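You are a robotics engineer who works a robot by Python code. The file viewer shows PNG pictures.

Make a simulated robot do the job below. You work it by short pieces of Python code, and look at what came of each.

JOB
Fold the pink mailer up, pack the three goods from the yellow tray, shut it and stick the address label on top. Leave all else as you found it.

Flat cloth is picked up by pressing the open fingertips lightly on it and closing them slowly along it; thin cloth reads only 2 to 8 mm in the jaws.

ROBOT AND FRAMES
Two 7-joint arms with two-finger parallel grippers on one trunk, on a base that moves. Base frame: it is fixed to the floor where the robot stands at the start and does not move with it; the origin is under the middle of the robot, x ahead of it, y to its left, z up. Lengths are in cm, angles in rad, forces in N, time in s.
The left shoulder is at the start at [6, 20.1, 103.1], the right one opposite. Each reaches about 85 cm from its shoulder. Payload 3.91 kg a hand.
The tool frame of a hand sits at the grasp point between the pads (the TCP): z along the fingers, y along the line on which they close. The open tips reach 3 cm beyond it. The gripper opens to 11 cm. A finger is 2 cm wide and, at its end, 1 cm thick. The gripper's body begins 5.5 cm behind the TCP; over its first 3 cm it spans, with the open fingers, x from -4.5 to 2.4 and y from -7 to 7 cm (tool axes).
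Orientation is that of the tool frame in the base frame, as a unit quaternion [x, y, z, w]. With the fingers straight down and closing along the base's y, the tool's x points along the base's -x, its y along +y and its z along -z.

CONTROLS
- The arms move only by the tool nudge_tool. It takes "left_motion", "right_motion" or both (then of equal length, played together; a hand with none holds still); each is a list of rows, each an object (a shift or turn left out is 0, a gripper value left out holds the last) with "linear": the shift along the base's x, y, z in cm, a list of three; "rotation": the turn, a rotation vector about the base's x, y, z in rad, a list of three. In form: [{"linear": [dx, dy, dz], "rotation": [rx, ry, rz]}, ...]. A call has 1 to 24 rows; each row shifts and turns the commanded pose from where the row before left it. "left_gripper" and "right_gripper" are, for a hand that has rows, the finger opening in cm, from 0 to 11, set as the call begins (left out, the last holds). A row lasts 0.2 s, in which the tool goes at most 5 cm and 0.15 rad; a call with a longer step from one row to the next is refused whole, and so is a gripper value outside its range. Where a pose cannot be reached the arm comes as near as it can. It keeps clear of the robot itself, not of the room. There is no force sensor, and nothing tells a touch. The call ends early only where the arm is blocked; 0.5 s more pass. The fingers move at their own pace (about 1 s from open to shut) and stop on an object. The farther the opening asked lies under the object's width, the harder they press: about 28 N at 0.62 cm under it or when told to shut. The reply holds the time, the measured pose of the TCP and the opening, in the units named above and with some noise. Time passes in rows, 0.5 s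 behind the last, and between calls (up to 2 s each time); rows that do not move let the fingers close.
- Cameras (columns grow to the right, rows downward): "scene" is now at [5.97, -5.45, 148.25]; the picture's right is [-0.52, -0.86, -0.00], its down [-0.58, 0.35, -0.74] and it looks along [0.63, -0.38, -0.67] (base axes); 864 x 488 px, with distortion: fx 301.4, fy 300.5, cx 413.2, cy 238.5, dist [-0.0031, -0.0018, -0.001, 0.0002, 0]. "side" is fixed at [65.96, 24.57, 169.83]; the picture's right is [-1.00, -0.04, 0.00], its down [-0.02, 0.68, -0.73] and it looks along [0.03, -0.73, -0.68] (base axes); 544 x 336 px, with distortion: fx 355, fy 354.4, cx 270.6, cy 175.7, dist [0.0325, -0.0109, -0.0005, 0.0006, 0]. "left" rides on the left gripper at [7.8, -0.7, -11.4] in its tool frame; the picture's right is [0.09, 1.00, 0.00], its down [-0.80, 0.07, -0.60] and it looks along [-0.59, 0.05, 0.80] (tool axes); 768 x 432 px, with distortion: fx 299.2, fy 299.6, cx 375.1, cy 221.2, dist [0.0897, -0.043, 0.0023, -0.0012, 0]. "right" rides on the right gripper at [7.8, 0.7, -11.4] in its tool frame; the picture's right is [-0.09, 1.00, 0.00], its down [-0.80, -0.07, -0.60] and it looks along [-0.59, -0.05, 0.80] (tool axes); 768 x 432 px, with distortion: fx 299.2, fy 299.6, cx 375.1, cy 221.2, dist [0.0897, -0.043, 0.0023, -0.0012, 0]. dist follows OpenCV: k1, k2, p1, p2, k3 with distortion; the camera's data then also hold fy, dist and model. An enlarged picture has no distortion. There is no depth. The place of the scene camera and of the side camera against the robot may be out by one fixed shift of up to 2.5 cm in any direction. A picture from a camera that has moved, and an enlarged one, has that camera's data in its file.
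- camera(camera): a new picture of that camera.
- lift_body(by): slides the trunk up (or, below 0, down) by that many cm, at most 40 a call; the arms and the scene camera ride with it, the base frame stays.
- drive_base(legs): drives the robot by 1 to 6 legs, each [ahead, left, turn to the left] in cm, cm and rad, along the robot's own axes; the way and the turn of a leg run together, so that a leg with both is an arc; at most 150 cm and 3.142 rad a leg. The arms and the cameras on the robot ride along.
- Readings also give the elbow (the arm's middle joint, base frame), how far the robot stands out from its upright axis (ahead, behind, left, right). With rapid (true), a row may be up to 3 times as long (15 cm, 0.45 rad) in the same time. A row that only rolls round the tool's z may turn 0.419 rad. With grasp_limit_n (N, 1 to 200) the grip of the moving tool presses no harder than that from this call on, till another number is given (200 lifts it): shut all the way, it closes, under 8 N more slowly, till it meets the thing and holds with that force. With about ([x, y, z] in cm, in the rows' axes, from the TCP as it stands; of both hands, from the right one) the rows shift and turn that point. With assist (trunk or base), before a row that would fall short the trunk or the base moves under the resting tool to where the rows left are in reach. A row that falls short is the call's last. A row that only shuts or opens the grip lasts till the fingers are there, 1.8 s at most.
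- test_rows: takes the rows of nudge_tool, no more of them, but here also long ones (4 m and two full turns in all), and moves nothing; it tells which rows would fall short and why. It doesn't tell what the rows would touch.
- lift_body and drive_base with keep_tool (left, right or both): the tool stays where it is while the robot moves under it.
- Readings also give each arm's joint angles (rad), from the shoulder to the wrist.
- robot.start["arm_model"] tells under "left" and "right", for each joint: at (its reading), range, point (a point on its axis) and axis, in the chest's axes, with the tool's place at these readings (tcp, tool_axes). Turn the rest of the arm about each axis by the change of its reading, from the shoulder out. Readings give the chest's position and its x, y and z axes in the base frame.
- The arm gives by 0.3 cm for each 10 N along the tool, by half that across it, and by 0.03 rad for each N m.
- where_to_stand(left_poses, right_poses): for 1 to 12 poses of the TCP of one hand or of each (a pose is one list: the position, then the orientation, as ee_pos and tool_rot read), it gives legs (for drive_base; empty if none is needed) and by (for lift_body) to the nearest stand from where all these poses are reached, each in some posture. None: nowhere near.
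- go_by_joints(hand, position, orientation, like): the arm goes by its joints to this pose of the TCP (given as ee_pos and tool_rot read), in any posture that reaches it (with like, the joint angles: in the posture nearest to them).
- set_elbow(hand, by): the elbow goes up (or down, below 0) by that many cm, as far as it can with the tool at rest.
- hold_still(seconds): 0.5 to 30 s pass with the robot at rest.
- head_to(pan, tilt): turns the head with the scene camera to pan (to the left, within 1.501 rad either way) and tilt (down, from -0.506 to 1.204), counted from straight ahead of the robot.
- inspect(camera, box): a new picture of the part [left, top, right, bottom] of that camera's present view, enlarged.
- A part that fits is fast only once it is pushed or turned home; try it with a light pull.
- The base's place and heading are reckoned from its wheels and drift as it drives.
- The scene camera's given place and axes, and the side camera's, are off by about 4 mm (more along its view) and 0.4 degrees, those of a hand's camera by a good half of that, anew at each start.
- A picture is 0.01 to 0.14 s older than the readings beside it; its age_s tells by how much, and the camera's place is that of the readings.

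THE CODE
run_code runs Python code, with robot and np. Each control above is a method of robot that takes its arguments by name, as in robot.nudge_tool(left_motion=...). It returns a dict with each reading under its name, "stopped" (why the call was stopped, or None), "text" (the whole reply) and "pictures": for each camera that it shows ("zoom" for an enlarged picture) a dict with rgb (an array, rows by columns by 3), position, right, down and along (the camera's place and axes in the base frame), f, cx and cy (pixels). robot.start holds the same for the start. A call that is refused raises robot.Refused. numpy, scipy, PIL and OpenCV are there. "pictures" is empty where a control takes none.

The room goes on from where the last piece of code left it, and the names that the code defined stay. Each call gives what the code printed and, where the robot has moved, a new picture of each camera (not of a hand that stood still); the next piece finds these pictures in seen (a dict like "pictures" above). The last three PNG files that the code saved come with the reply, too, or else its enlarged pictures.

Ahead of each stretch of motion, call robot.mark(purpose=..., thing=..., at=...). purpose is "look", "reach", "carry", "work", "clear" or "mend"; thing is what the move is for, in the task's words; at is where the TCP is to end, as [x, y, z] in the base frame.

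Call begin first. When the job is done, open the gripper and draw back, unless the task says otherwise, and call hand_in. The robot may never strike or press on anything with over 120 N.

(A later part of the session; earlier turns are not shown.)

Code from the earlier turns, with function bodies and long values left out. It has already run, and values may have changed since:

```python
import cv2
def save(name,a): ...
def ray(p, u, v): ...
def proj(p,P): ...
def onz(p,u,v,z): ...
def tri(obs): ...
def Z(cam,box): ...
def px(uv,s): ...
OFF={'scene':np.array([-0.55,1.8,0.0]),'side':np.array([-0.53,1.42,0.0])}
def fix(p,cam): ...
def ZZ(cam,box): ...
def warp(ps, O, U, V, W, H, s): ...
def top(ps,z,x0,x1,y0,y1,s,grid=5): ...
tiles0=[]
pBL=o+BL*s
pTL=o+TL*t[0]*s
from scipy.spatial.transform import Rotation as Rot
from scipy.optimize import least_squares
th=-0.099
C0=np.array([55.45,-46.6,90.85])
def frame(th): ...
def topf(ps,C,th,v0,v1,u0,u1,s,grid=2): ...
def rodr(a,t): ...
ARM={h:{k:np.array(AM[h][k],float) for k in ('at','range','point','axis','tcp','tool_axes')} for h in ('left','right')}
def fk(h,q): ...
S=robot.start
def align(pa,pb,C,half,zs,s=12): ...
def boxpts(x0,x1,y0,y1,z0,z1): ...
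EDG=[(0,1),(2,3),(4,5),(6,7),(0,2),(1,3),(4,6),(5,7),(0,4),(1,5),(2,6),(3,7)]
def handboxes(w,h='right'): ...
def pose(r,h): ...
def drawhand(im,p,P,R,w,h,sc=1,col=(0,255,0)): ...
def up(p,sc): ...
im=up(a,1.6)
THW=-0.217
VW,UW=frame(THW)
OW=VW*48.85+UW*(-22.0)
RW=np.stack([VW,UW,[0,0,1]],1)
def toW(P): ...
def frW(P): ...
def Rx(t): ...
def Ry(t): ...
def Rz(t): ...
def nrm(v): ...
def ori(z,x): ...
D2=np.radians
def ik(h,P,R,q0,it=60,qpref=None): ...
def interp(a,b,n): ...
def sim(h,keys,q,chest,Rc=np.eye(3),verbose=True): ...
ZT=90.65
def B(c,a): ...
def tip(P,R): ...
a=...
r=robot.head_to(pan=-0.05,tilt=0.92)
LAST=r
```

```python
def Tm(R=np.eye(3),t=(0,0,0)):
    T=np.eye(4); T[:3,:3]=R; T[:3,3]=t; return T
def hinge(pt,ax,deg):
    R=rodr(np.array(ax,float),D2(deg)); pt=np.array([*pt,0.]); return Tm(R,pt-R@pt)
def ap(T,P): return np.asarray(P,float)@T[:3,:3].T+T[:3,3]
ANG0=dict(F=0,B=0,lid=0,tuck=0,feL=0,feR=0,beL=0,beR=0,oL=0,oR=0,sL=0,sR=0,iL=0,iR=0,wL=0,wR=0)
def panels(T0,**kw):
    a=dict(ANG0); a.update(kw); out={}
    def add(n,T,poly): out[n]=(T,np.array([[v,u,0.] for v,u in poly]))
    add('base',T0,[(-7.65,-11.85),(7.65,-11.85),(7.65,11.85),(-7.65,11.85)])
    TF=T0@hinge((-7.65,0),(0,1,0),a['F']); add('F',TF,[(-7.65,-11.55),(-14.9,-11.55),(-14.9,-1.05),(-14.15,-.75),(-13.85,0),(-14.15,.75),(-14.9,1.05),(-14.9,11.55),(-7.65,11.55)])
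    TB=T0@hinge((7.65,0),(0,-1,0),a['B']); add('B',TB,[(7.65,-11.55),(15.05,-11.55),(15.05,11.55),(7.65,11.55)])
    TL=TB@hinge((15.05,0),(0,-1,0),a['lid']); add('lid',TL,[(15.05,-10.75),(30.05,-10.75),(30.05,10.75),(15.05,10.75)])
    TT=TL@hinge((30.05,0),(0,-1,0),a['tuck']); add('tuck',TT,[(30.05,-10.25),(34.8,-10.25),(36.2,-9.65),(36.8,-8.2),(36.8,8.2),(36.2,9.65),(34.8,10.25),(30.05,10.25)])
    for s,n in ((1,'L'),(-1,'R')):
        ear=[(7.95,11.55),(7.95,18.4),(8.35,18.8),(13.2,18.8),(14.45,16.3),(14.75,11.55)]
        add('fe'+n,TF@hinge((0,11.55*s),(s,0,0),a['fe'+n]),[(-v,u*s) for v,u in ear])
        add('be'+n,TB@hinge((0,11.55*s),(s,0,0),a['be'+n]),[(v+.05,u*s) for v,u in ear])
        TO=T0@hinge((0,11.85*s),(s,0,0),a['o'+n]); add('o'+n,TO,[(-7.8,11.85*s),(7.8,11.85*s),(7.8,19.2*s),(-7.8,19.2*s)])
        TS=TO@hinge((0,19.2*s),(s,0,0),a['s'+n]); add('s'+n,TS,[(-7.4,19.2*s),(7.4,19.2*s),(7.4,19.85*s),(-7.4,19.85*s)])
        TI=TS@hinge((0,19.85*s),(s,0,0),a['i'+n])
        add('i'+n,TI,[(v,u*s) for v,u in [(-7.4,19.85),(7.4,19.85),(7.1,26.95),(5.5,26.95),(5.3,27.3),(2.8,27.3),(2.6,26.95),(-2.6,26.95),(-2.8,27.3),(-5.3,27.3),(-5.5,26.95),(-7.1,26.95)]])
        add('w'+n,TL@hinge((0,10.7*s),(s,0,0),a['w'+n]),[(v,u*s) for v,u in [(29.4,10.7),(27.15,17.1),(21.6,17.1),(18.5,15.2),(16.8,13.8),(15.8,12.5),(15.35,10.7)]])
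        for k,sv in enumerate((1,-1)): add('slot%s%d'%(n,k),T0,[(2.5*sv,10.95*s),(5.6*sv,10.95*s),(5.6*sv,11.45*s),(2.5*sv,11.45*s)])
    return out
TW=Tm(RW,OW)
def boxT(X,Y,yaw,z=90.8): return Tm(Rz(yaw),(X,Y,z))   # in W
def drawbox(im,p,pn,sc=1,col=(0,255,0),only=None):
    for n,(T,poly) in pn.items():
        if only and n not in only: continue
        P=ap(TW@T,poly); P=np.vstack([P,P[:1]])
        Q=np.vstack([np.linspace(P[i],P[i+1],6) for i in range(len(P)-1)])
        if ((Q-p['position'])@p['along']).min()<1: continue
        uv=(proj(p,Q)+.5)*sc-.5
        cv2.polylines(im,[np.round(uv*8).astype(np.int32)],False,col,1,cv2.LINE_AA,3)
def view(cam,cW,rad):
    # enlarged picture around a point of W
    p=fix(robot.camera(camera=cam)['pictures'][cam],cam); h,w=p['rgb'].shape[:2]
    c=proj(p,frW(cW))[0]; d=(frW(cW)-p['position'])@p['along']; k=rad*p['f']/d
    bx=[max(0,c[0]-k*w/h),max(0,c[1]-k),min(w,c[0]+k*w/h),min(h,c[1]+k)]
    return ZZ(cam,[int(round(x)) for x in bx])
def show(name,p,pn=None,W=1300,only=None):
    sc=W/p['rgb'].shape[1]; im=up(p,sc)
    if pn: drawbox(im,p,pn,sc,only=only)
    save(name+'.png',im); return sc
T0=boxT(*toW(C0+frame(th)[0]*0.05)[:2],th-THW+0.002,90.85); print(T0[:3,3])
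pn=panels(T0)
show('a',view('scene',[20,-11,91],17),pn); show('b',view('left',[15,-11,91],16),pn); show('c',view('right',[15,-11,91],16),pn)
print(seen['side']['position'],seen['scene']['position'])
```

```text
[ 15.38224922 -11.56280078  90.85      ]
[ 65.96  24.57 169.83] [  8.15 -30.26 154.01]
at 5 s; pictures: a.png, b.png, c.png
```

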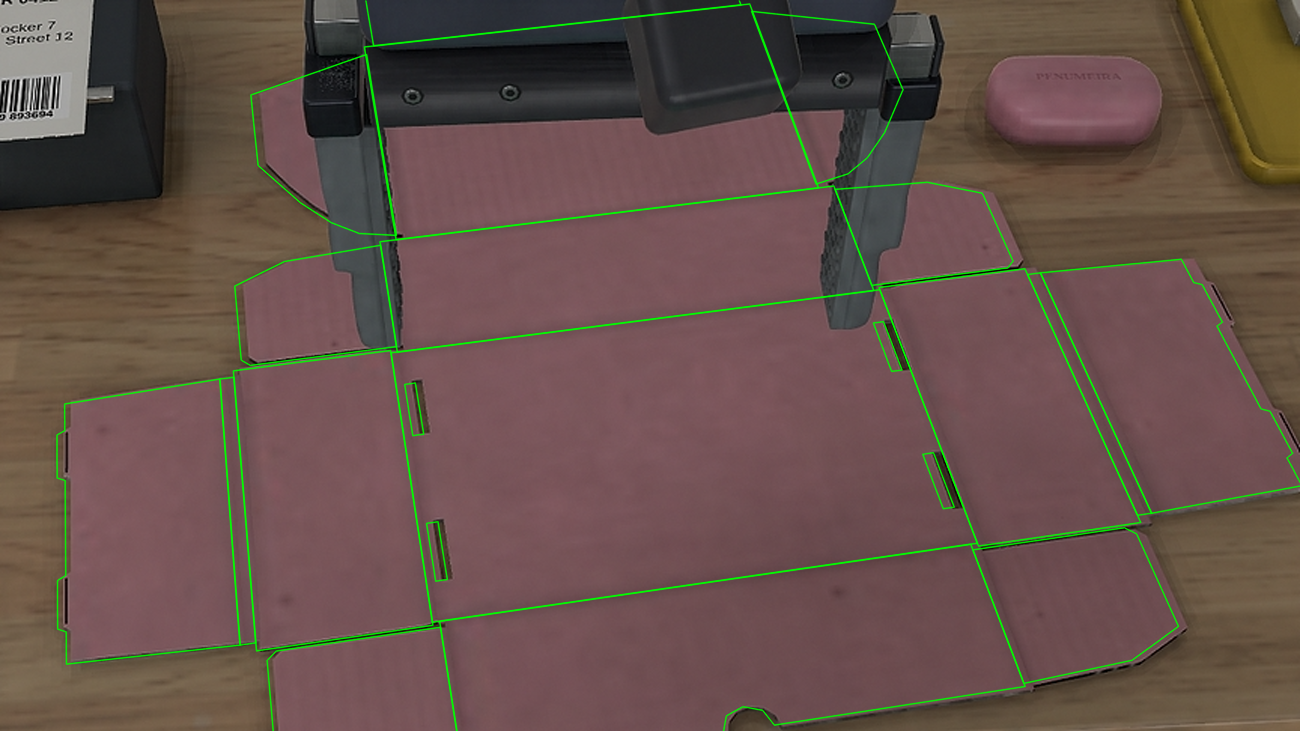

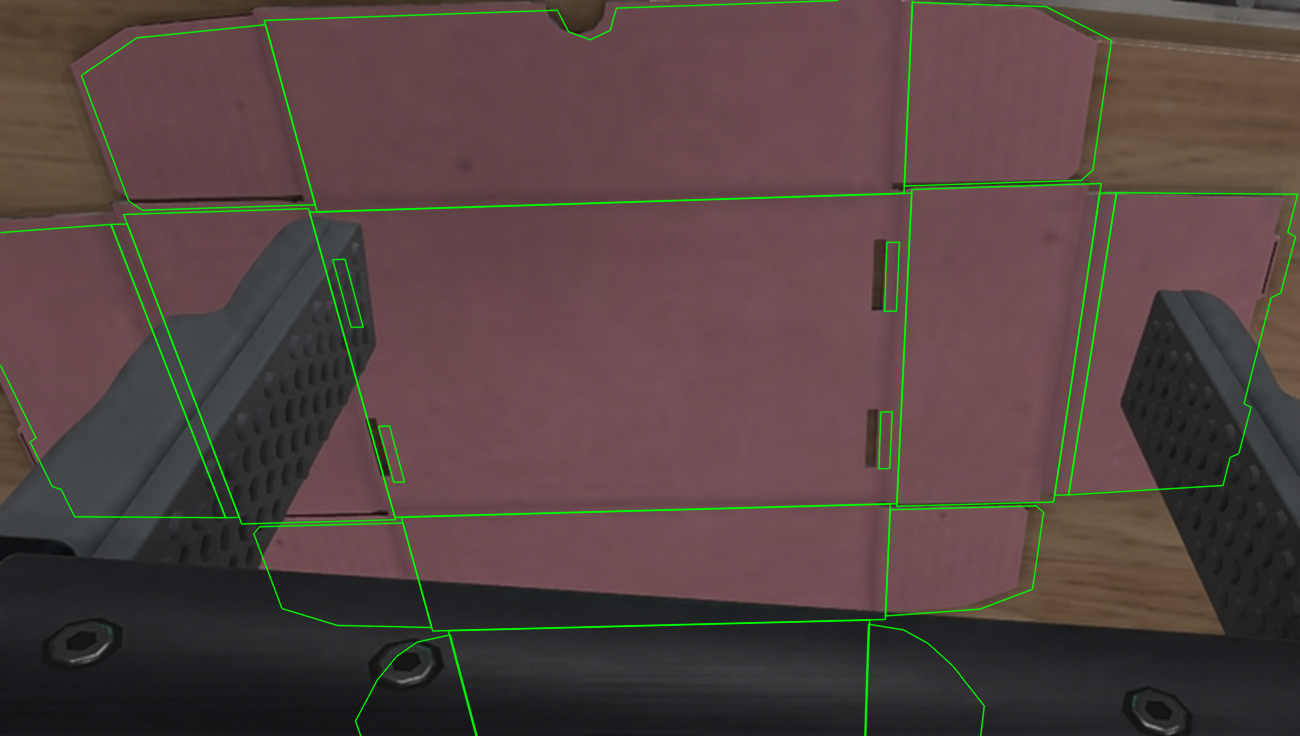

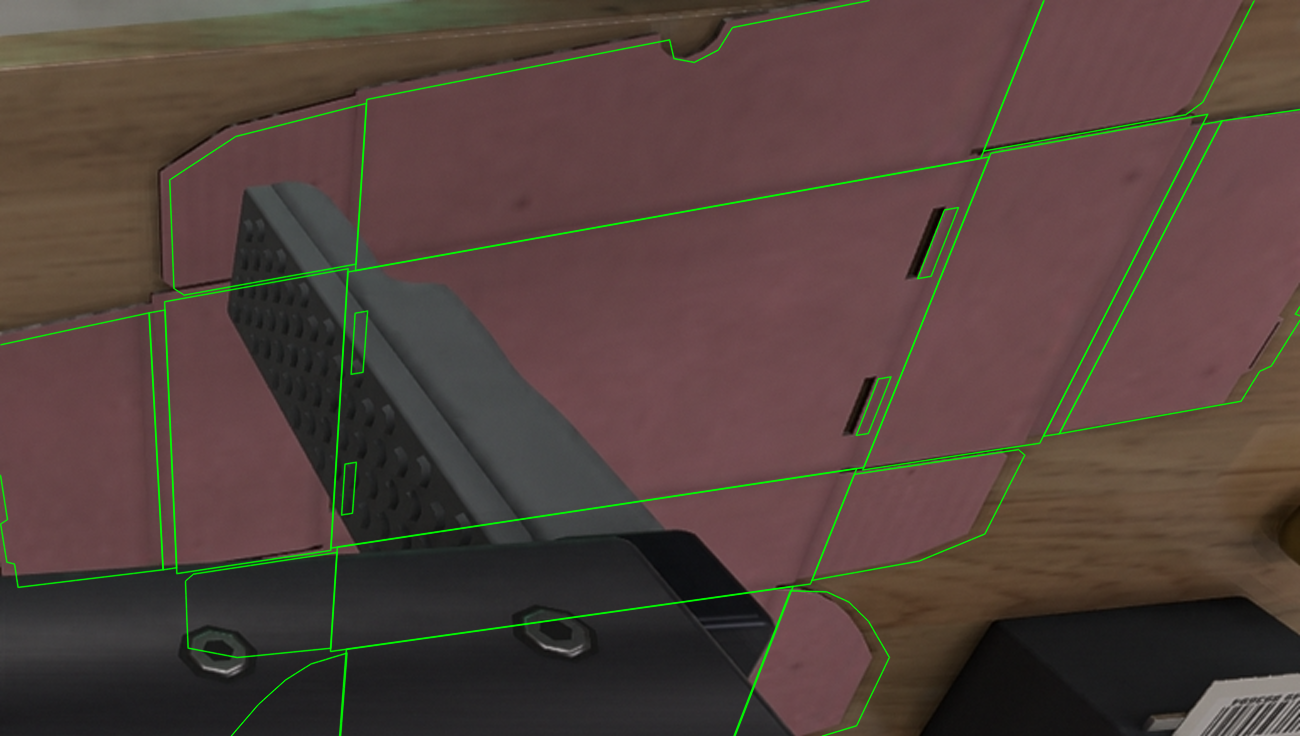

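```python
for i in range(4):
    r=robot.camera(camera='left'); print(r.get('time_s'),r.get('left_ee_pos'),r['pictures']['left']['position'],r['pictures']['left']['along'])
print(r['text'])
def ortho(ps,Tb,v,u,half,s=25):
    T=TW@Tb; O=ap(T,[v+half,u+half,0])
    return warp(ps,O,-T[:3,1],-T[:3,0],int(2*half*s),int(2*half*s),s)
Tref=T0.copy()
FE=[(4.05,11.2),(-4.05,11.2),(4.05,-11.2),(-4.05,-11.2),(-14.3,0),(-7.8,19),(7.8,19),(-7.8,-19),(7.8,-19),(-7.1,27),(7.1,27),(-7.1,-27),(7.1,-27),(15.1,11.5),(15.1,-11.5),(-13.5,-18),(13.5,18),(13.5,-18),(27.1,17),(27.1,-17),(36,9.5),(36,-9.5)]
def feat(x):
    x=x.astype(np.float32); g=(x[...,2]-x[...,1])/(x.sum(2)+30)*300+np.log(x.sum(2)+30)*20
    return cv2.GaussianBlur(g,(0,0),1.5)
def match(cam,Tb,fe=FE,thr=0.85,zoom=None):
    out=[]
    for v,u in fe:
        PW=ap(Tb,[v,u,0])
        try: p=view(cam,PW,4.5)
        except Exception as e: continue
        a=feat(ortho([p],Tb,v,u,3.2)); t=feat(ortho(tiles0,Tref,v,u,2.0))
        rr=cv2.matchTemplate(a,t,cv2.TM_CCOEFF_NORMED); j,i=np.unravel_index(rr.argmax(),rr.shape)
        if rr.max()>thr:
            Pm=ap(TW@Tb,[v-(j-30)/25,u-(i-30)/25,0]); out.append((v,u,np.array(p['position']),nrm(Pm-p['position']),round(float(rr.max()),2),-(j-30)/25,-(i-30)/25))
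    return out
M={c:match(c,T0) for c in ('left','right','scene')}
for c in M: print(c,[(m[0],m[1],m[4],round(float(m[5]),2),round(float(m[6]),2)) for m in M[c]])
save('a.png',np.zeros((4,4,3)))
```

```text
None None [ 30.84 -37.79 133.66] [ 0.5868 -0.0743 -0.8063]
None None [ 30.84 -37.79 133.66] [ 0.5868 -0.0743 -0.8063]
None None [ 30.84 -37.79 133.66] [ 0.5868 -0.0743 -0.8063]
None None [ 30.84 -37.79 133.66] [ 0.5868 -0.0743 -0.8063]
taken
left [(4.05, 11.2, 0.99, -0.2, -0.64), (-4.05, 11.2, 0.99, -0.16, -0.6), (4.05, -11.2, 0.97, -0.32, -0.48), (-14.3, 0, 0.98, -0.16, -0.52), (-7.8, 19, 0.99, -0.12, -0.56), (7.8, 19, 0.99, -0.16, -0.64), (-7.8, -19, 0.99, -0.32, -0.36), (-7.1, 27, 1.0, -0.12, -0.68), (-7.1, -27, 0.99, -0.36, -0.24), (-13.5, -18, 0.99, -0.24, -0.32), (13.5, 18, 0.99, -0.2, -0.64)]
right [(4.05, 11.2, 0.98, -0.2, -0.64), (-4.05, 11.2, 0.97, -0.2, -0.52), (-14.3, 0, 0.97, -0.2, -0.48), (-7.8, 19, 0.99, -0.16, -0.52), (7.8, 19, 0.99, -0.2, -0.68), (-7.8, -19, 0.98, -0.28, -0.44), (7.1, 27, 1.0, -0.16, -0.72), (-7.1, -27, 0.99, -0.36, -0.4), (15.1, 11.5, 0.89, -0.24, -0.68), (-13.5, -18, 0.97, -0.24, -0.36), (13.5, 18, 0.99, -0.2, -0.68)]
scene [(4.05, 11.2, 0.99, -0.08, -0.36), (-4.05, 11.2, 0.99, -0.12, -0.32), (4.05, -11.2, 0.98, 0.0, -0.44), (-4.05, -11.2, 0.99, -0.04, -0.44), (-14.3, 0, 0.96, -0.12, -0.36), (-7.8, 19, 0.99, -0.12, -0.32), (7.8, 19, 0.99, -0.08, -0.32), (-7.8, -19, 0.98, -0.04, -0.44), (7.8, -19, 0.99, 0.08, -0.44), (-7.1, 27, 0.99, -0.2, -0.36), (7.1, 27, 1.0, -0.08, -0.36), (-7.1, -27, 0.99, -0.08, -0.48), (7.1, -27, 0.99, 0.08, -0.48), (-13.5, -18, 0.99, -0.04, -0.4), (13.5, 18, 1.0, -0.04, -0.32), (13.5, -18, 0.99, 0.12, -0.44)]
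at 5 s; pictures: none, as the robot has not moved
```

```python
TrefB=TW@Tref
def orthoB(ps,T,v,u,half,s=25):
    return warp(ps,ap(T,[v+half,u+half,0]),-T[:3,1],-T[:3,0],int(2*half*s),int(2*half*s),s)
def fitpose(ms,Tb,freez=False):
    def res(x):
        T=TW@Tb@Tm(Rz(x[2]),(x[0],x[1],x[3] if freez else 0))
        return np.concatenate([np.cross(ap(T,[m[0],m[1],0])-m[2],m[3]) for m in ms])
    s=least_squares(res,np.zeros(4),loss='soft_l1',f_scale=0.1); return s.x,np.sqrt(np.mean(s.fun**2))
x,e=fitpose(M['left']+M['right'],T0,True); print(x,e)
x,e=fitpose(M['left']+M['right'],T0); print(x,e)
DR=TW@T0@Tm(Rz(x[2]),(x[0],x[1],0))@np.linalg.inv(TW@T0)
TW=DR@TW; RW=TW[:3,:3]; OW=TW[:3,3]
CORR={'side':DR@Tm(t=OFF['side'])}
# scene: rigid correction about its own place, with priors
ms=M['scene']; o=ms[0][2]
def res(x):
    R=Rot.from_rotvec(x[3:]).as_matrix()
    return np.r_[np.concatenate([np.cross(ap(TW@T0,[m[0],m[1],0])-(o+x[:3]),R@m[3]) for m in ms])/0.05,x[:3]/0.4,x[3:]/0.007]
s=least_squares(res,np.zeros(6)); print(s.x,np.sqrt(np.mean(s.fun**2)))
SC_t=OFF['scene']+s.x[:3]; SC_R=Rot.from_rotvec(s.x[3:]).as_matrix()
def fix(p,cam):
    q=dict(p)
    if cam=='side':
        T=CORR['side']; q['position']=ap(T,p['position']); R=T[:3,:3]
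    elif cam=='scene': q['position']=np.array(p['position'])+SC_t; R=SC_R
    else: return q
    for k in ('right','down','along'): q[k]=R@np.array(p[k])
    return q
def match(cam,Tb,fe=FE,thr=0.85):
    out=[]
    for v,u in fe:
        try: p=view(cam,ap(Tb,[v,u,0]),4.5)
        except Exception as e: continue
        a=feat(orthoB([p],TW@Tb,v,u,3.2)); t=feat(orthoB(tiles0,TrefB,v,u,2.0))
        rr=cv2.matchTemplate(a,t,cv2.TM_CCOEFF_NORMED); j,i=np.unravel_index(rr.argmax(),rr.shape)
        if rr.max()>thr:
            Pm=ap(TW@Tb,[v-(j-30)/25,u-(i-30)/25,0]); out.append((v,u,np.array(p['position']),nrm(Pm-p['position']),round(float(rr.max()),2),-(j-30)/25,-(i-30)/25))
    return out
def poseW(r,h):
    P,R=pose(r,h); return toW(P),RW.T@R
def drawhandW(im,p,P,R,w,h,sc): 
    for b in handboxes(w,h)[:4]:
        uv=(proj(p,frW(boxpts(*b)@R.T+P))+.5)*sc-.5
        for i,j in EDG: cv2.line(im,tuple(np.round(uv[i]).astype(int)),tuple(np.round(uv[j]).astype(int)),(0,255,255),1,cv2.LINE_AA)
p=view('scene',[-3,-7,121],7); im=up(p,1.5); drawhandW(im,p,*poseW(LAST,'left'),11,'left',1.5); save('a.png',im)
p=view('scene',[-7,-43,120],7); im=up(p,1.5); drawhandW(im,p,*poseW(LAST,'right'),11,'right',1.5); save('b.png',im)
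p=view('scene',[15,-60,103],14); save('c.png',up(p,1.5))
print(poseW(LAST,'left'),poseW(LAST,'right'),toW(LAST['chest position']))
```

```text
[-0.15202479 -0.50563752 -0.00471095 -0.13039572] 0.04047390479387563
[-0.21421867 -0.54363649 -0.00461233  0.        ] 0.05510770894698865
[ 0.22463017 -0.17112666  0.08551403  0.00348951  0.00324128 -0.005126  ] 0.3656093573058713
(array([ -2.81724849,  -6.96539252, 122.34      ]), array([[-0.99998426, -0.00515562, -0.00221377],
       [-0.00515953,  0.99998514,  0.00176113],
       [ 0.00220466,  0.00177253, -0.999996  ]])) (array([ -6.72611295, -43.52875368, 121.08      ]), array([[-9.99986675e-01, -5.15736178e-03, -2.26318079e-04],
       [-5.15780152e-03,  9.99984723e-01,  1.98745377e-03],
       [ 2.16064603e-04,  1.98859459e-03, -9.99997999e-01]])) [-40.29493474  -4.91289808 110.69      ]
at 5 s; pictures: a.png, b.png, c.png
```

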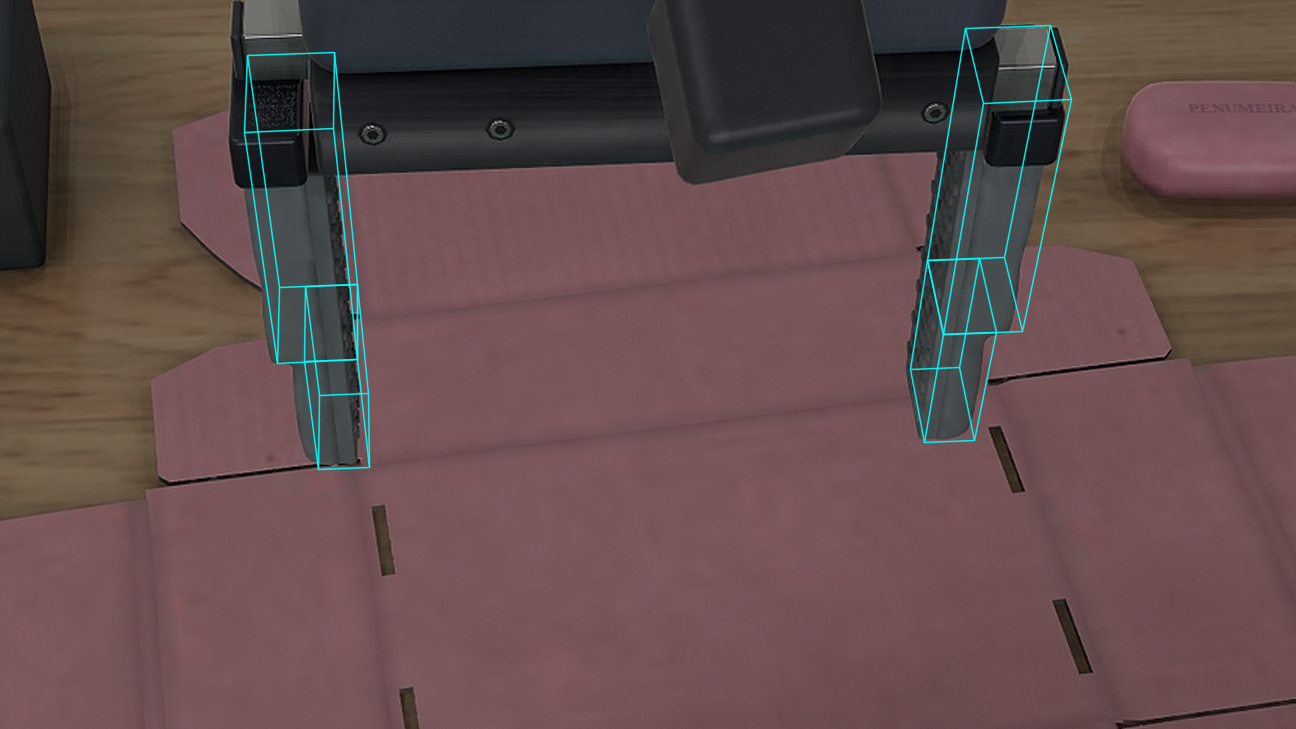

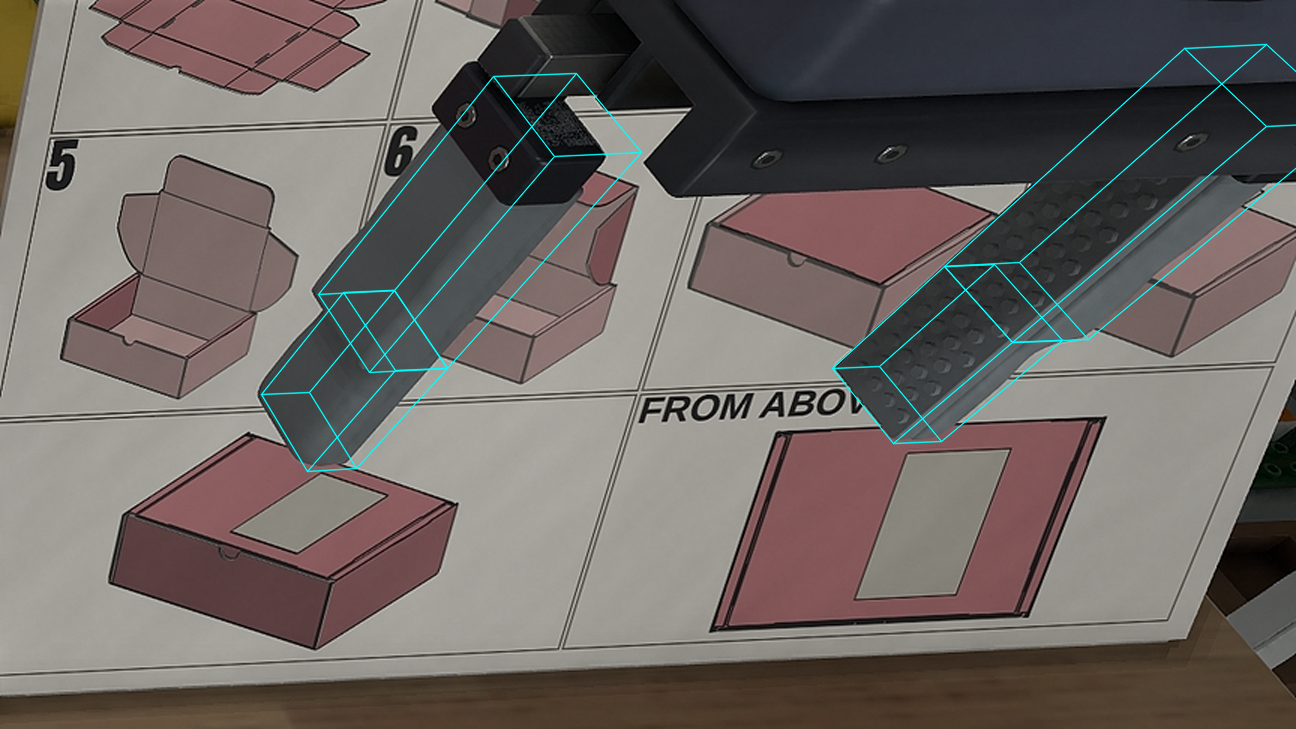

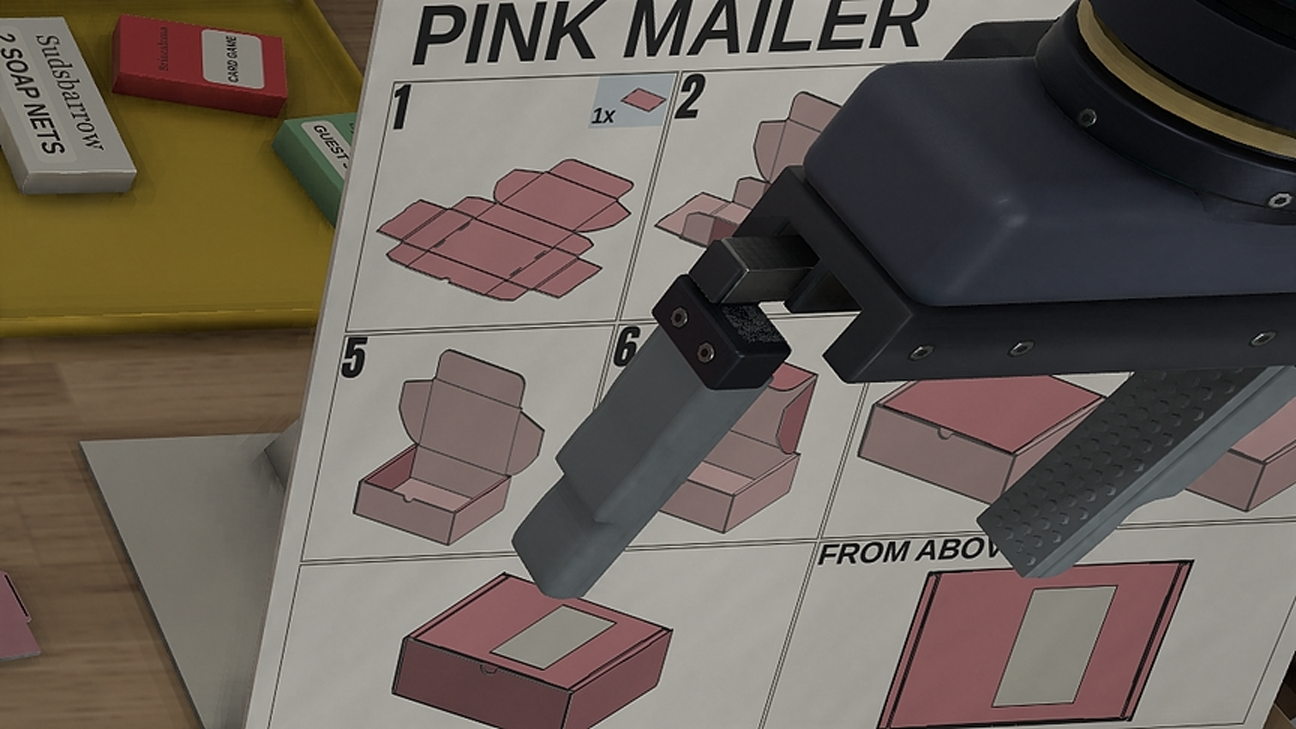

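```python
from scipy.spatial import cKDTree
from scipy.interpolate import PchipInterpolator
CMD={h:poseW(LAST,h) for h in ('left','right')}
def rv(Ra,Rb): return Rot.from_matrix(Rb@Ra.T).as_rotvec()
def dense(start,keys,smooth=True,m=20):
    ks=[start]+list(keys)
    d=[max(np.linalg.norm(b[0]-a[0])/4.5,np.linalg.norm(rv(a[1],b[1]))/0.14,1e-3) for a,b in zip(ks,ks[1:])]
    t=np.r_[0,np.cumsum(d)]; Ps=np.array([k[0] for k in ks])
    f=PchipInterpolator(t,Ps) if smooth and len(ks)>2 else None
    out=[start]
    for i in range(len(ks)-1):
        for s in np.arange(1,m+1)/m:
            P=f(t[i]+s*d[i]) if f else Ps[i]+(Ps[i+1]-Ps[i])*s
            out.append((np.array(P),Rot.from_rotvec(rv(ks[i][1],ks[i+1][1])*s).as_matrix()@ks[i][1]))
    return out
def path(h,keys,v=4.3,w=0.135,n=None,smooth=True,start=None,ease=True):
    ds=dense(start or CMD[h],keys,smooth)
    c=np.r_[0,np.cumsum([max(np.linalg.norm(b[0]-a[0])/v,np.linalg.norm(rv(a[1],b[1]))/w,1e-6) for a,b in zip(ds,ds[1:])])]
    need=int(np.ceil(c[-1]+(0.9 if ease and c[-1]>2 else 0)))
    n=max(n or 1,need,1); wts=np.ones(n)
    if ease and n>=4 and n-0.9>=c[-1]: wts[0]=0.65; wts[-1]=0.45
    out=[]
    for s in np.cumsum(wts)/wts.sum()*c[-1]:
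        i=min(np.searchsorted(c,s-1e-9),len(c)-1); i=max(i,1); f=np.clip((s-c[i-1])/(c[i]-c[i-1]),0,1)
        a,b=ds[i-1],ds[i]; out.append((a[0]+(b[0]-a[0])*f,Rot.from_rotvec(rv(a[1],b[1])*f).as_matrix()@a[1]))
    return out
def rows(start,ps):
    out=[]; cur=start
    for p in ps:
        out.append({'linear':[round(float(x),4) for x in RW@(p[0]-cur[0])],'rotation':[round(float(x),5) for x in RW@rv(cur[1],p[1])]}); cur=p
    return out
def pad(L,R):
    n=max(len(L or []),len(R or []))
    f=lambda a: (list(a)+[a[-1]]*(n-len(a))) if a else None
    return f(L),f(R),n
def test(L=None,R=None):
    L,R,n=pad(L,R); kw={}
    if L: kw['left_motion']=rows(CMD['left'],L[:24])
    if R: kw['right_motion']=rows(CMD['right'],R[:24])
    print(n,'rows:',robot.test_rows(**kw)['text'])
def report(r):
    for h in ('left','right'):
        P,R=poseW(r,h); print(h,'W',P.round(2),'meas-cmd',(P-CMD[h][0]).round(2),rv(CMD[h][1],R).round(3),'grip',r[h+'_grip_width'],'q',r[h+'_joint angles'])
    ex=[l for l in r['text'].split('\n') if not any(l.startswith(k) for k in ('left_','right_','trunk travel','robot x','stands out','chest ','head pan'))]
    print(ex,'stopped:',r['stopped'])
def go(L=None,R=None,gl=None,gr=None,quiet=False,**kw):
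    global LAST
    L,R,n=pad(L,R); k=int(np.ceil(n/24)); m=int(np.ceil(n/k))
    for i in range(0,n,m):
        a=dict(kw)
        if L: a['left_motion']=rows(CMD['left'],L[i:i+m])
        if R: a['right_motion']=rows(CMD['right'],R[i:i+m])
        if gl is not None and L and i==0: a['left_gripper']=gl
        if gr is not None and R and i==0: a['right_gripper']=gr
        r=robot.nudge_tool(**a); LAST=r
        if L: CMD['left']=L[i:i+m][-1]
        if R: CMD['right']=R[i:i+m][-1]
        if r['stopped'] or not quiet: report(r)
        if r['stopped']: raise RuntimeError('stopped: '+str(r['stopped']))
    return r
def mark(p,t,PW): robot.mark(purpose=p,thing=t,at=[round(float(x),1) for x in frW(PW)])
# point clouds
def boxcloud(b,d=0.5):
    g=[np.linspace(b[2*i],b[2*i+1],max(2,int(np.ceil((b[2*i+1]-b[2*i])/d))+1)) for i in range(3)]
    P=np.stack(np.meshgrid(*g),-1).reshape(-1,3)
    on=sum(np.isclose(P[:,i],b[2*i])|np.isclose(P[:,i],b[2*i+1]) for i in range(3))>0
    return P[on]
def cyl(r,z0,z1): return np.array([[r*np.cos(a),r*np.sin(a),z] for a in np.linspace(0,6.28,30) for z in np.linspace(z0,z1,int(z1-z0)+2)])
BODY=np.vstack([boxcloud((-2.4,2.4,-5.8,5.8,-10.6,-5.5),0.8),boxcloud((-4.5,-2.4,-2.6,2.6,-11,-5.8),0.8),cyl(4,-17,-10.6),cyl(5,-25,-17),boxcloud((6.3,10,-2,2,-14,-10.3),0.8),boxcloud((3,7,-1,1,-13,-11.5),1)])
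def fingers(w): return np.vstack([boxcloud((-1,1,w/2,w/2+1.05,0,3),.35),boxcloud((-1,1,-w/2-1.05,-w/2,0,3),.35),boxcloud((-1.1,1.1,w/2,w/2+1.6,-6.5,0),.5),boxcloud((-1.1,1.1,-w/2-1.6,-w/2,-6.5,0),.5)])
from matplotlib.path import Path as MPath
```

```text
Traceback (most recent call last):
  File "code18", line 72, in <module>
    from matplotlib.path import Path as MPath
ModuleNotFoundError: No module named 'matplotlib'
at 5 s; pictures: none, as the robot has not moved
```

```python
_pc={}
def pcloud(n,poly,d=0.3):
    if n not in _pc:
        lo,hi=poly.min(0),poly.max(0); c=poly[:,:2].astype(np.float32)
        G=[[x,y,0] for x in np.arange(lo[0],hi[0]+1e-6,d) for y in np.arange(lo[1],hi[1]+1e-6,d) if cv2.pointPolygonTest(c,(float(x),float(y)),False)>=0]
        E=np.vstack([np.linspace(poly[i],poly[(i+1)%len(poly)],int(np.linalg.norm(poly[i]-poly[(i+1)%len(poly)])/d)+2) for i in range(len(poly))])
        _pc[n]=cKDTree(np.vstack([G,E]))
    return _pc[n]
def quad(O,A,Bv,d=0.7): return np.array([O+A*s+Bv*t for s in np.linspace(0,1,int(np.linalg.norm(A)/d)+2) for t in np.linspace(0,1,int(np.linalg.norm(Bv)/d)+2)])
CARD=cKDTree(np.vstack([quad(np.array([4.0,-44.8,90.6]),np.array([15.3,-1.5,25.8]),np.array([0,-44.,0])),quad(np.array([4.0,-44.8,90.8]),np.array([19.5,0,0]),np.array([0,-10.,0]))]))
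def near(P,R,w,pn,lim=1.5):
    out=[]
    for nm,cl in (('body',BODY),('fing',fingers(w))):
        Q=cl@R.T+P
        for n,(T,poly) in (pn or {}).items():
            if n.startswith('slot'): continue
            d=pcloud(n,poly).query((Q-T[:3,3])@T[:3,:3],distance_upper_bound=lim)[0].min()
            if d<lim: out.append('%s-%s %.1f'%(nm,n,d))
        d=CARD.query(Q,distance_upper_bound=4)[0].min()
        if d<4: out.append('%s-CARD %.1f'%(nm,d))
        dx=np.maximum(-Q[:,0],0); dz=np.maximum(Q[:,2]-90.6,0); d=np.where((dx==0)&(dz==0),np.maximum(-Q[:,0],Q[:,2]-90.6),np.hypot(dx,dz)).min()
        if d<lim: out.append('%s-TABLE %.1f'%(nm,d))
    return out
def hh(a,b,wa=0,wb=0):
    A=np.vstack([BODY,fingers(wa)])@a[1].T+a[0]; Bq=np.vstack([BODY,fingers(wb)])@b[1].T+b[0]
    return round(cKDTree(A).query(Bq)[0].min(),1)
def simp(h,ps,q=None,every=0):
    r=LAST; ch=toW(r['chest position']); Rc=RW.T@np.array(r['chest axes']).T
    q=np.array(r[h+'_joint angles']) if q is None else q; lo,hi=ARM[h]['range'].T; worst=0; mm=9
    for i,(P,R) in enumerate(ps):
        q,ep,er,pts=ik(h,Rc.T@(P-ch),Rc.T@R,q); worst=max(worst,ep+10*er); mm=min(mm,np.minimum(q-lo,hi-q).min())
        if every and i%every==0: print('   ',i,q.round(2),'elb',(Rc@pts[3]+ch).round(0),'wr',(Rc@pts[5]+ch).round(0))
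    print(h,'n',len(ps),'err %.2f marg %.2f'%(worst,mm),'q',q.round(2),'elb',(Rc@pts[3]+ch).round(0),'wr',(Rc@pts[5]+ch).round(0))
    return q
def bp(Tb,tipv,R):  # TCP pose from fingertip place and orientation, both in a box frame
    Rw=Tb[:3,:3]@R; return (ap(Tb,tipv)-3*Rw[:,2],Rw)
T0[2,3]=90.78
RLp=ori([0,-0.35,-0.937],[0,1,0])
Lpress=bp(T0,[11.8,6,0.35-0.3],RLp); Lpre=bp(T0,[11.8,6.3,2.5],RLp)
T1=T0.copy(); T1[0,3]-=10
PSI=D2(43)
def Rpinch(Tb,al,be,dr=0,dz=0,back=0):
    a,b=D2(al),D2(be)
    fc=np.array([7.65-(15.3+dr)*np.cos(a),0,(15.3+dr)*np.sin(a)-0.09+dz])
    rad=np.array([-np.cos(b),0,np.sin(b)])
    R=ori(-rad*np.cos(PSI)+np.array([0,np.sin(PSI),0]),[0,1,0])
    return bp(Tb,fc+rad*(4.55+back)+np.array([0,-4,0]),R)
Rpre=Rpinch(T1,0,0,back=4.0)
PL=path('left',[(np.array([19,-4,104.]),Rot.from_rotvec(rv(CMD['left'][1],Lpre[1])*0.8).as_matrix()@CMD['left'][1]),Lpre],n=20)
PR=path('right',[(np.array([-10,-33,104.]),Rot.from_rotvec(rv(CMD['right'][1],Rpre[1])*0.55).as_matrix()@CMD['right'][1]),Rpre],n=20)
print(Rpre,len(PL),len(PR))
qL=simp('left',PL); qR=simp('right',PR,every=4); test(PL,PR)
for p in PR[::3]: print(near(*p,6,panels(T0)))
def tiltT(Tb,al): return Tb@hinge((7.65,0),(0,1,0),al)
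for al,be in ((0,0),(30,30),(50,50),(60,60),(65,65),(70,70),(75,75)):
    pn=panels(tiltT(T1,al),B=al,F=be-al); Lh=bp(T1,[11.8,6,0.05],RLp)
    print(al,'R',near(*Rpinch(T1,al,be),0.2,pn),'L',near(*Lh,0,pn,2.5),hh(Lh,Rpinch(T1,al,be)))
```

```text
(array([-12.15575408, -19.76731057,  90.69      ]), array([[-0.76464583,  0.        ,  0.64445074],
       [ 0.64445074,  0.        ,  0.76464583],
       [ 0.        ,  1.        ,  0.        ]])) 20 20
left n 20 err 0.00 marg 0.46 q [-0.1   1.24  0.32  0.7  -0.33  1.19 -1.14] elb [ -3.  16. 122.] wr [ 25.   4. 115.]
    0 [ 0.27 -0.09 -0.01  1.63 -0.28  1.5  -0.26] elb [-37. -36. 143.] wr [ -7. -44. 140.]
    4 [ 0.34 -0.13 -0.16  1.88  0.06  1.26 -0.41] elb [-38. -35. 143.] wr [-11. -47. 132.]
    8 [ 0.4  -0.07 -0.33  2.14  0.48  1.08 -0.76] elb [-36. -36. 143.] wr [-16. -47. 122.]
    12 [ 0.53  0.22 -0.44  2.36  0.98  1.1  -1.36] elb [-28. -40. 140.] wr [-20. -45. 111.]
    16 [ 0.76  0.78 -0.31  2.44  1.34  1.3  -1.98] elb [-17. -48. 128.] wr [-24. -40.  98.]
right n 20 err 0.00 marg 0.21 q [ 0.87  1.17 -0.18  2.38  1.42  1.4  -2.24] elb [-14. -52. 115.] wr [-25. -35.  91.]
20 rows: right hand would fall short: row 18, 19, 20 (row 18: the arm would meet the robot's body; short by 0.7 cm and 0.035 rad; the last pose is in reach with the trunk moved by -30.0 cm; with assist the robot looks for a place from which the rows are in reach)
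[]
[]
[]
[]
[]
[]
[]
0 R ['body-feR 1.0', 'fing-F 0.0'] L ['fing-B 0.0', 'fing-lid 2.2', 'fing-TABLE -0.1'] 22.4
30 R ['body-feR 0.9', 'fing-F 0.0'] L ['fing-B 0.0', 'fing-lid 2.2', 'fing-TABLE -0.1'] 18.5
50 R ['body-feR 0.9', 'fing-F 0.0'] L ['fing-B 0.0', 'fing-lid 2.2', 'fing-TABLE -0.1'] 16.1
60 R ['body-feR 0.9', 'fing-F 0.1'] L ['body-base 2.2', 'body-oL 2.2', 'fing-B 0.0', 'fing-lid 2.2', 'fing-TABLE -0.1'] 14.8
65 R ['body-feR 0.9', 'fing-F 0.1'] L ['body-base 1.5', 'body-oL 1.7', 'fing-B 0.0', 'fing-lid 2.2', 'fing-TABLE -0.1'] 14.2
70 R ['body-feR 0.9', 'fing-F 0.1'] L ['body-base 0.9', 'body-oL 1.1', 'fing-B 0.0', 'fing-lid 2.2', 'fing-TABLE -0.1'] 13.4
75 R ['body-feR 0.9', 'fing-F 0.1'] L ['body-base 0.3', 'body-oL 0.6', 'fing-B 0.0', 'fing-lid 2.2', 'fing-TABLE -0.1'] 12.7
at 5 s; pictures: scene, side
```

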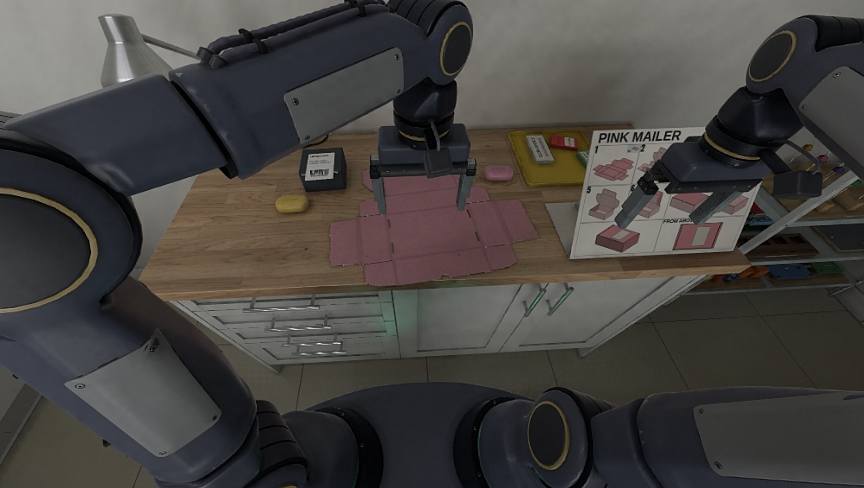

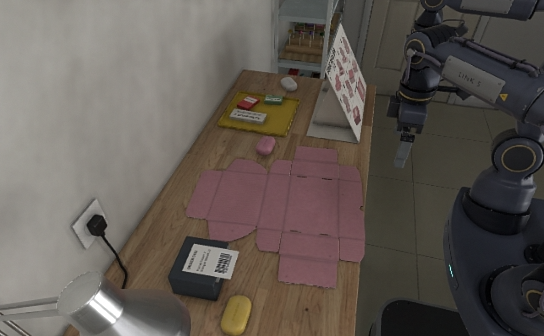

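```python
def testlong(h,keys,start=None):
    r=robot.test_rows(**{h+'_motion':rows(start or CMD[h],keys)}); return r['text']
def Rpinch(Tb,al,be,dr=0,dz=0,back=0,u=-4,psi=43):
    a,b=D2(al),D2(be); ps=D2(psi)
    fc=np.array([7.65-(15.3+dr)*np.cos(a),0,(15.3+dr)*np.sin(a)-0.09+dz])
    rad=np.array([-np.cos(b),0,np.sin(b)])
    R=ori(-rad*np.cos(ps)+np.array([0,np.sin(ps),0]),[0,1,0])
    return bp(Tb,fc+rad*(4.55+back)+np.array([0,u,0]),R)
for dl,u,back in ((10,-4,0),(10,-7,0),(10,-7,2),(8,-7,2),(8,-7,4),(6.5,-7,3.5)):
    T1=T0.copy(); T1[0,3]-=dl
    Rp=Rpinch(T1,0,0,back=back,u=u)
    ks=[(np.array([-9,-35,104.]),Rot.from_rotvec(rv(CMD['right'][1],Rp[1])*0.55).as_matrix()@CMD['right'][1]),Rp]+[Rpinch(T1,a,b,u=u) for a,b in ((0,0),(10,10),(20,20),(30,30),(45,45),(60,60),(75,75),(90,90),(100,100),(112,106))]
    print(dl,u,back,testlong('right',ks))
```

```text
10 -4 0 right hand would fall short: row 2, 3, 4 (row 2: the arm would meet the robot's body; short by 4.3 cm and 0.157 rad; another posture of the arm reaches the last pose; with assist the robot looks for a place from which the rows are in reach)
10 -7 0 right hand would fall short: row 2, 3, 4 (row 2: the arm would meet the robot's body; short by 3.7 cm and 0.157 rad; another posture of the arm reaches the last pose; with assist the robot looks for a place from which the rows are in reach)
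10 -7 2 right hand would fall short: row 2, 3, 4 (row 2: the arm would meet the robot's body; short by 3.8 cm and 0.157 rad; another posture of the arm reaches the last pose; with assist the robot looks for a place from which the rows are in reach)
8 -7 2 right hand would fall short: row 2, 3, 4, 12 (row 2: the arm would meet the robot's body; short by 3.7 cm and 0.157 rad; no clear posture reaches the last pose from here; it does with the base 10.0 cm ahead and 0.0 to the left; it does with the tool turned by [0.262, -0.297, -0.349] rad about the base axes; with assist the robot looks for a place from which the rows are in reach)
8 -7 4 right hand would fall short: row 2, 3, 4, 12 (row 2: the arm would meet the robot's body; short by 3.7 cm and 0.157 rad; no clear posture reaches the last pose from here; it does with the base 10.0 cm ahead and 0.0 to the left; it does with the tool turned by [0.262, -0.297, -0.349] rad about the base axes; with assist the robot looks for a place from which the rows are in reach)
6.5 -7 3.5 right hand would fall short: row 2, 3, 4, 12 (row 2: the arm would meet the robot's body; short by 3.5 cm and 0.14 rad; no clear posture reaches the last pose from here; it does with the base 10.0 cm ahead and 0.0 to the left; it does with the tool turned by [0.262, -0.297, -0.349] rad about the base axes; with assist the robot looks for a place from which the rows are in reach)
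at 5 s; pictures: scene, side
```

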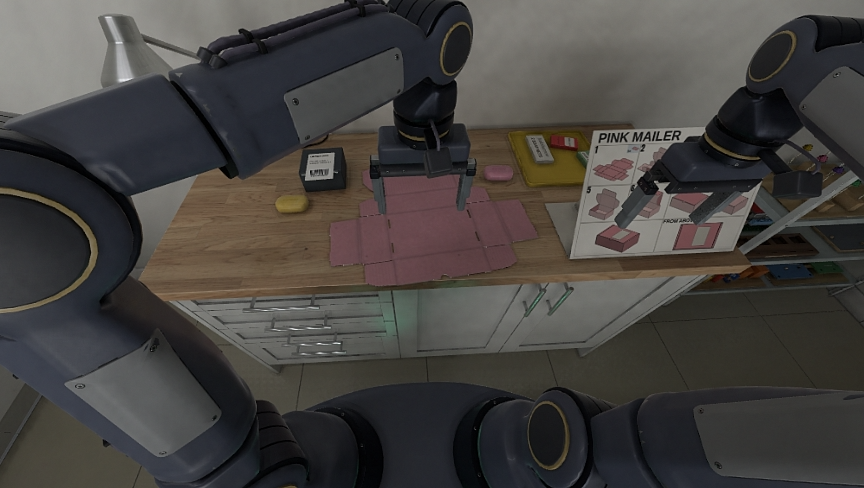

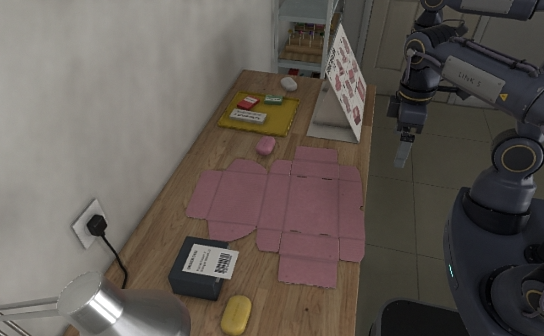

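```python
import re
def short(t):
    m=re.search(r'fall short: (row [\d, ]+)\((row \d+: [^;]*; [^;]*)',t); return (m.group(1)+m.group(2)) if m else t[:80]
T1=T0.copy(); T1[0,3]-=10
def tryp(Rp,mid=np.array([-9,-35,104.])):
    ps=path('right',[(mid,Rot.from_rotvec(rv(CMD['right'][1],Rp[1])*0.55).as_matrix()@CMD['right'][1]),Rp],n=22)
    return short(testlong('right',ps[:24]))
for psi in (43,30,15,0):
    print('psi',psi,tryp(Rpinch(T1,0,0,u=-7,psi=psi)))
Rp=Rpinch(T1,0,0,u=-7)
for d in ([0,0,4],[0,0,8],[0,-8,0],[8,0,0],[0,6,0]):
    print(d,tryp((Rp[0]+np.array(d),Rp[1])))
for be in (10,20,30): print('be',be,tryp(Rpinch(T1,0,be,u=-7)))
print('flip',tryp((Rp[0],Rp[1]@Rz(np.pi))))
```

```text
psi 43 row 20, 21, 22 row 20: the arm would meet the robot's body; short by 0.8 cm and 0.035 rad
psi 30 row 20, 21, 22 row 20: the arm would meet the robot's body; short by 1.4 cm and 0.052 rad
psi 15 row 20, 21, 22 row 20: the arm would meet the robot's body; short by 1.7 cm and 0.07 rad
psi 0 row 16, 17, 18, 19, 20, 21, 22 row 16: joint 4 at its end (1 is at the shoulder); short by 1.4 cm and 0.07 rad
[0, 0, 4] every row is in reach
[0, 0, 8] every row is in reach
[0, -8, 0] every row is in reach
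[8, 0, 0] every row is in reach
[0, 6, 0] row 20, 21, 22 row 20: the arm would meet the robot's body; short by 1.8 cm and 0.052 rad
be 10 every row is in reach
be 20 every row is in reach
be 30 every row is in reach
flip every row is in reach
at 5 s; pictures: scene, side
```

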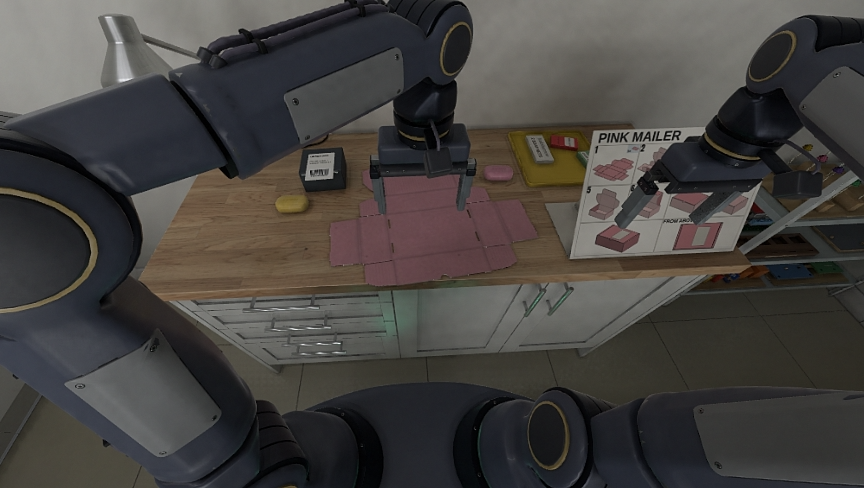

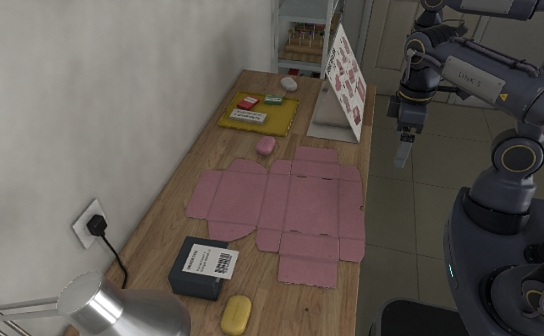

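```python
for dl,u,b0 in ((10,-5,15),(10,-6,18)):
    T1=T0.copy(); T1[0,3]-=dl
    Rp=Rpinch(T1,0,b0,back=3.5,u=u)
    ks=[(np.array([-9,-35,106.]),Rot.from_rotvec(rv(CMD['right'][1],Rp[1])*0.55).as_matrix()@CMD['right'][1]),Rp]
    ks=path('right',ks,n=20)[2::3]+[Rp]
    ks+=[Rpinch(T1,a,b,u=u) for a,b in ((0,b0),(10,b0+8),(20,32),(30,40),(45,50),(60,62),(75,75),(90,90),(100,98),(112,106),(90,108),(60,110),(30,112),(0,113),(0,90))]
    print(dl,u,len(ks),testlong('right',ks))
    print(near(*Rp,6,panels(T1),2.5),near(*Rpinch(T1,0,b0,u=u),6,panels(T1),2.5))
```

```text
10 -5 22 every row is in reach
['fing-F 1.3'] ['body-F 2.3', 'body-feR 1.2', 'fing-F 1.2', 'fing-feR 2.4']
10 -6 22 every row is in reach
['fing-F 1.0'] ['body-feR 1.4', 'fing-F 0.8', 'fing-feR 1.7']
at 5 s; pictures: scene, side
```

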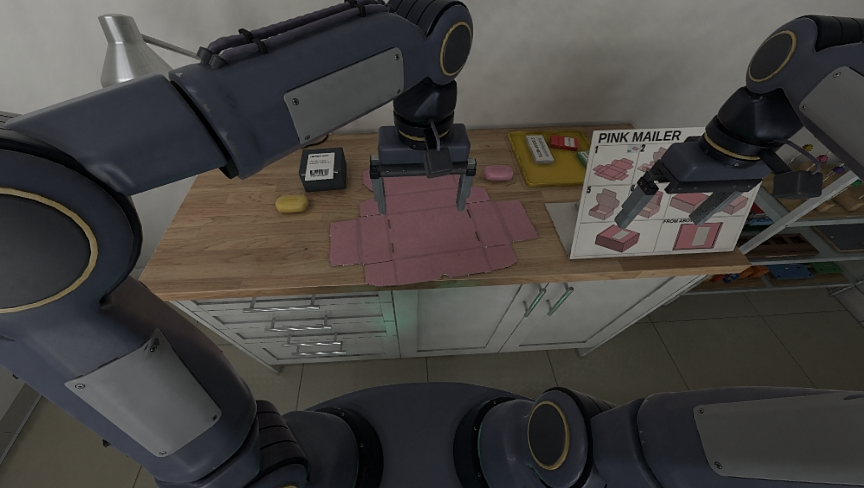

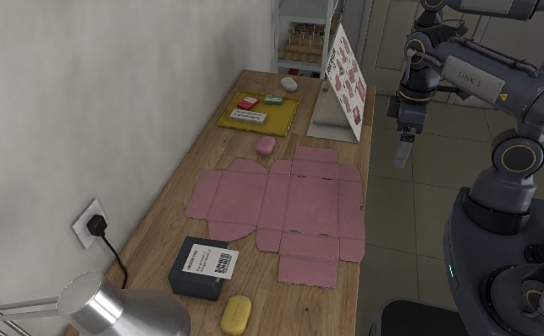

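```python
T1=T0.copy(); T1[0,3]-=10
Rpre=Rpinch(T1,0,15,back=3.5,u=-5)
Lpre=bp(T0,[11.6,6,1.3],RLp)
PL=path('left',[(np.array([20,-3.5,103.]),Rot.from_rotvec(rv(CMD['left'][1],Lpre[1])*0.8).as_matrix()@CMD['left'][1]),Lpre],n=19)
PR=path('right',[(np.array([-9,-35,106.]),Rot.from_rotvec(rv(CMD['right'][1],Rpre[1])*0.55).as_matrix()@CMD['right'][1]),Rpre],n=19)
test(PL,PR)
mark('reach','pink mailer',Lpre[0])
go(PL,PR,gl=0,gr=7)
show('a',view('left',Lpre[0],6),panels(T0))
```

```text
19 rows: every row is in reach
left W [25.96 -2.95 94.78] meas-cmd [-0.09  0.22 -0.11] [0.002 0.004 0.   ] grip 0.01 q [-0.089, 1.241, 0.314, 0.738, -0.33, 1.157, -1.141]
right W [-11.36 -20.62  93.58] meas-cmd [-0.16  0.04  0.24] [-0.     0.005 -0.   ] grip 7.01 q [0.778, 0.881, -0.199, 2.525, 1.525, 1.244, -1.923]
['time_s: 9.8', "left joints allow a turn about the tool's z of: [1.92, -4.538]", "right joints allow a turn about the tool's z of: [0.175, -0.175]"] stopped: None
at 10 s; pictures: scene, right, left, side, a.png
```

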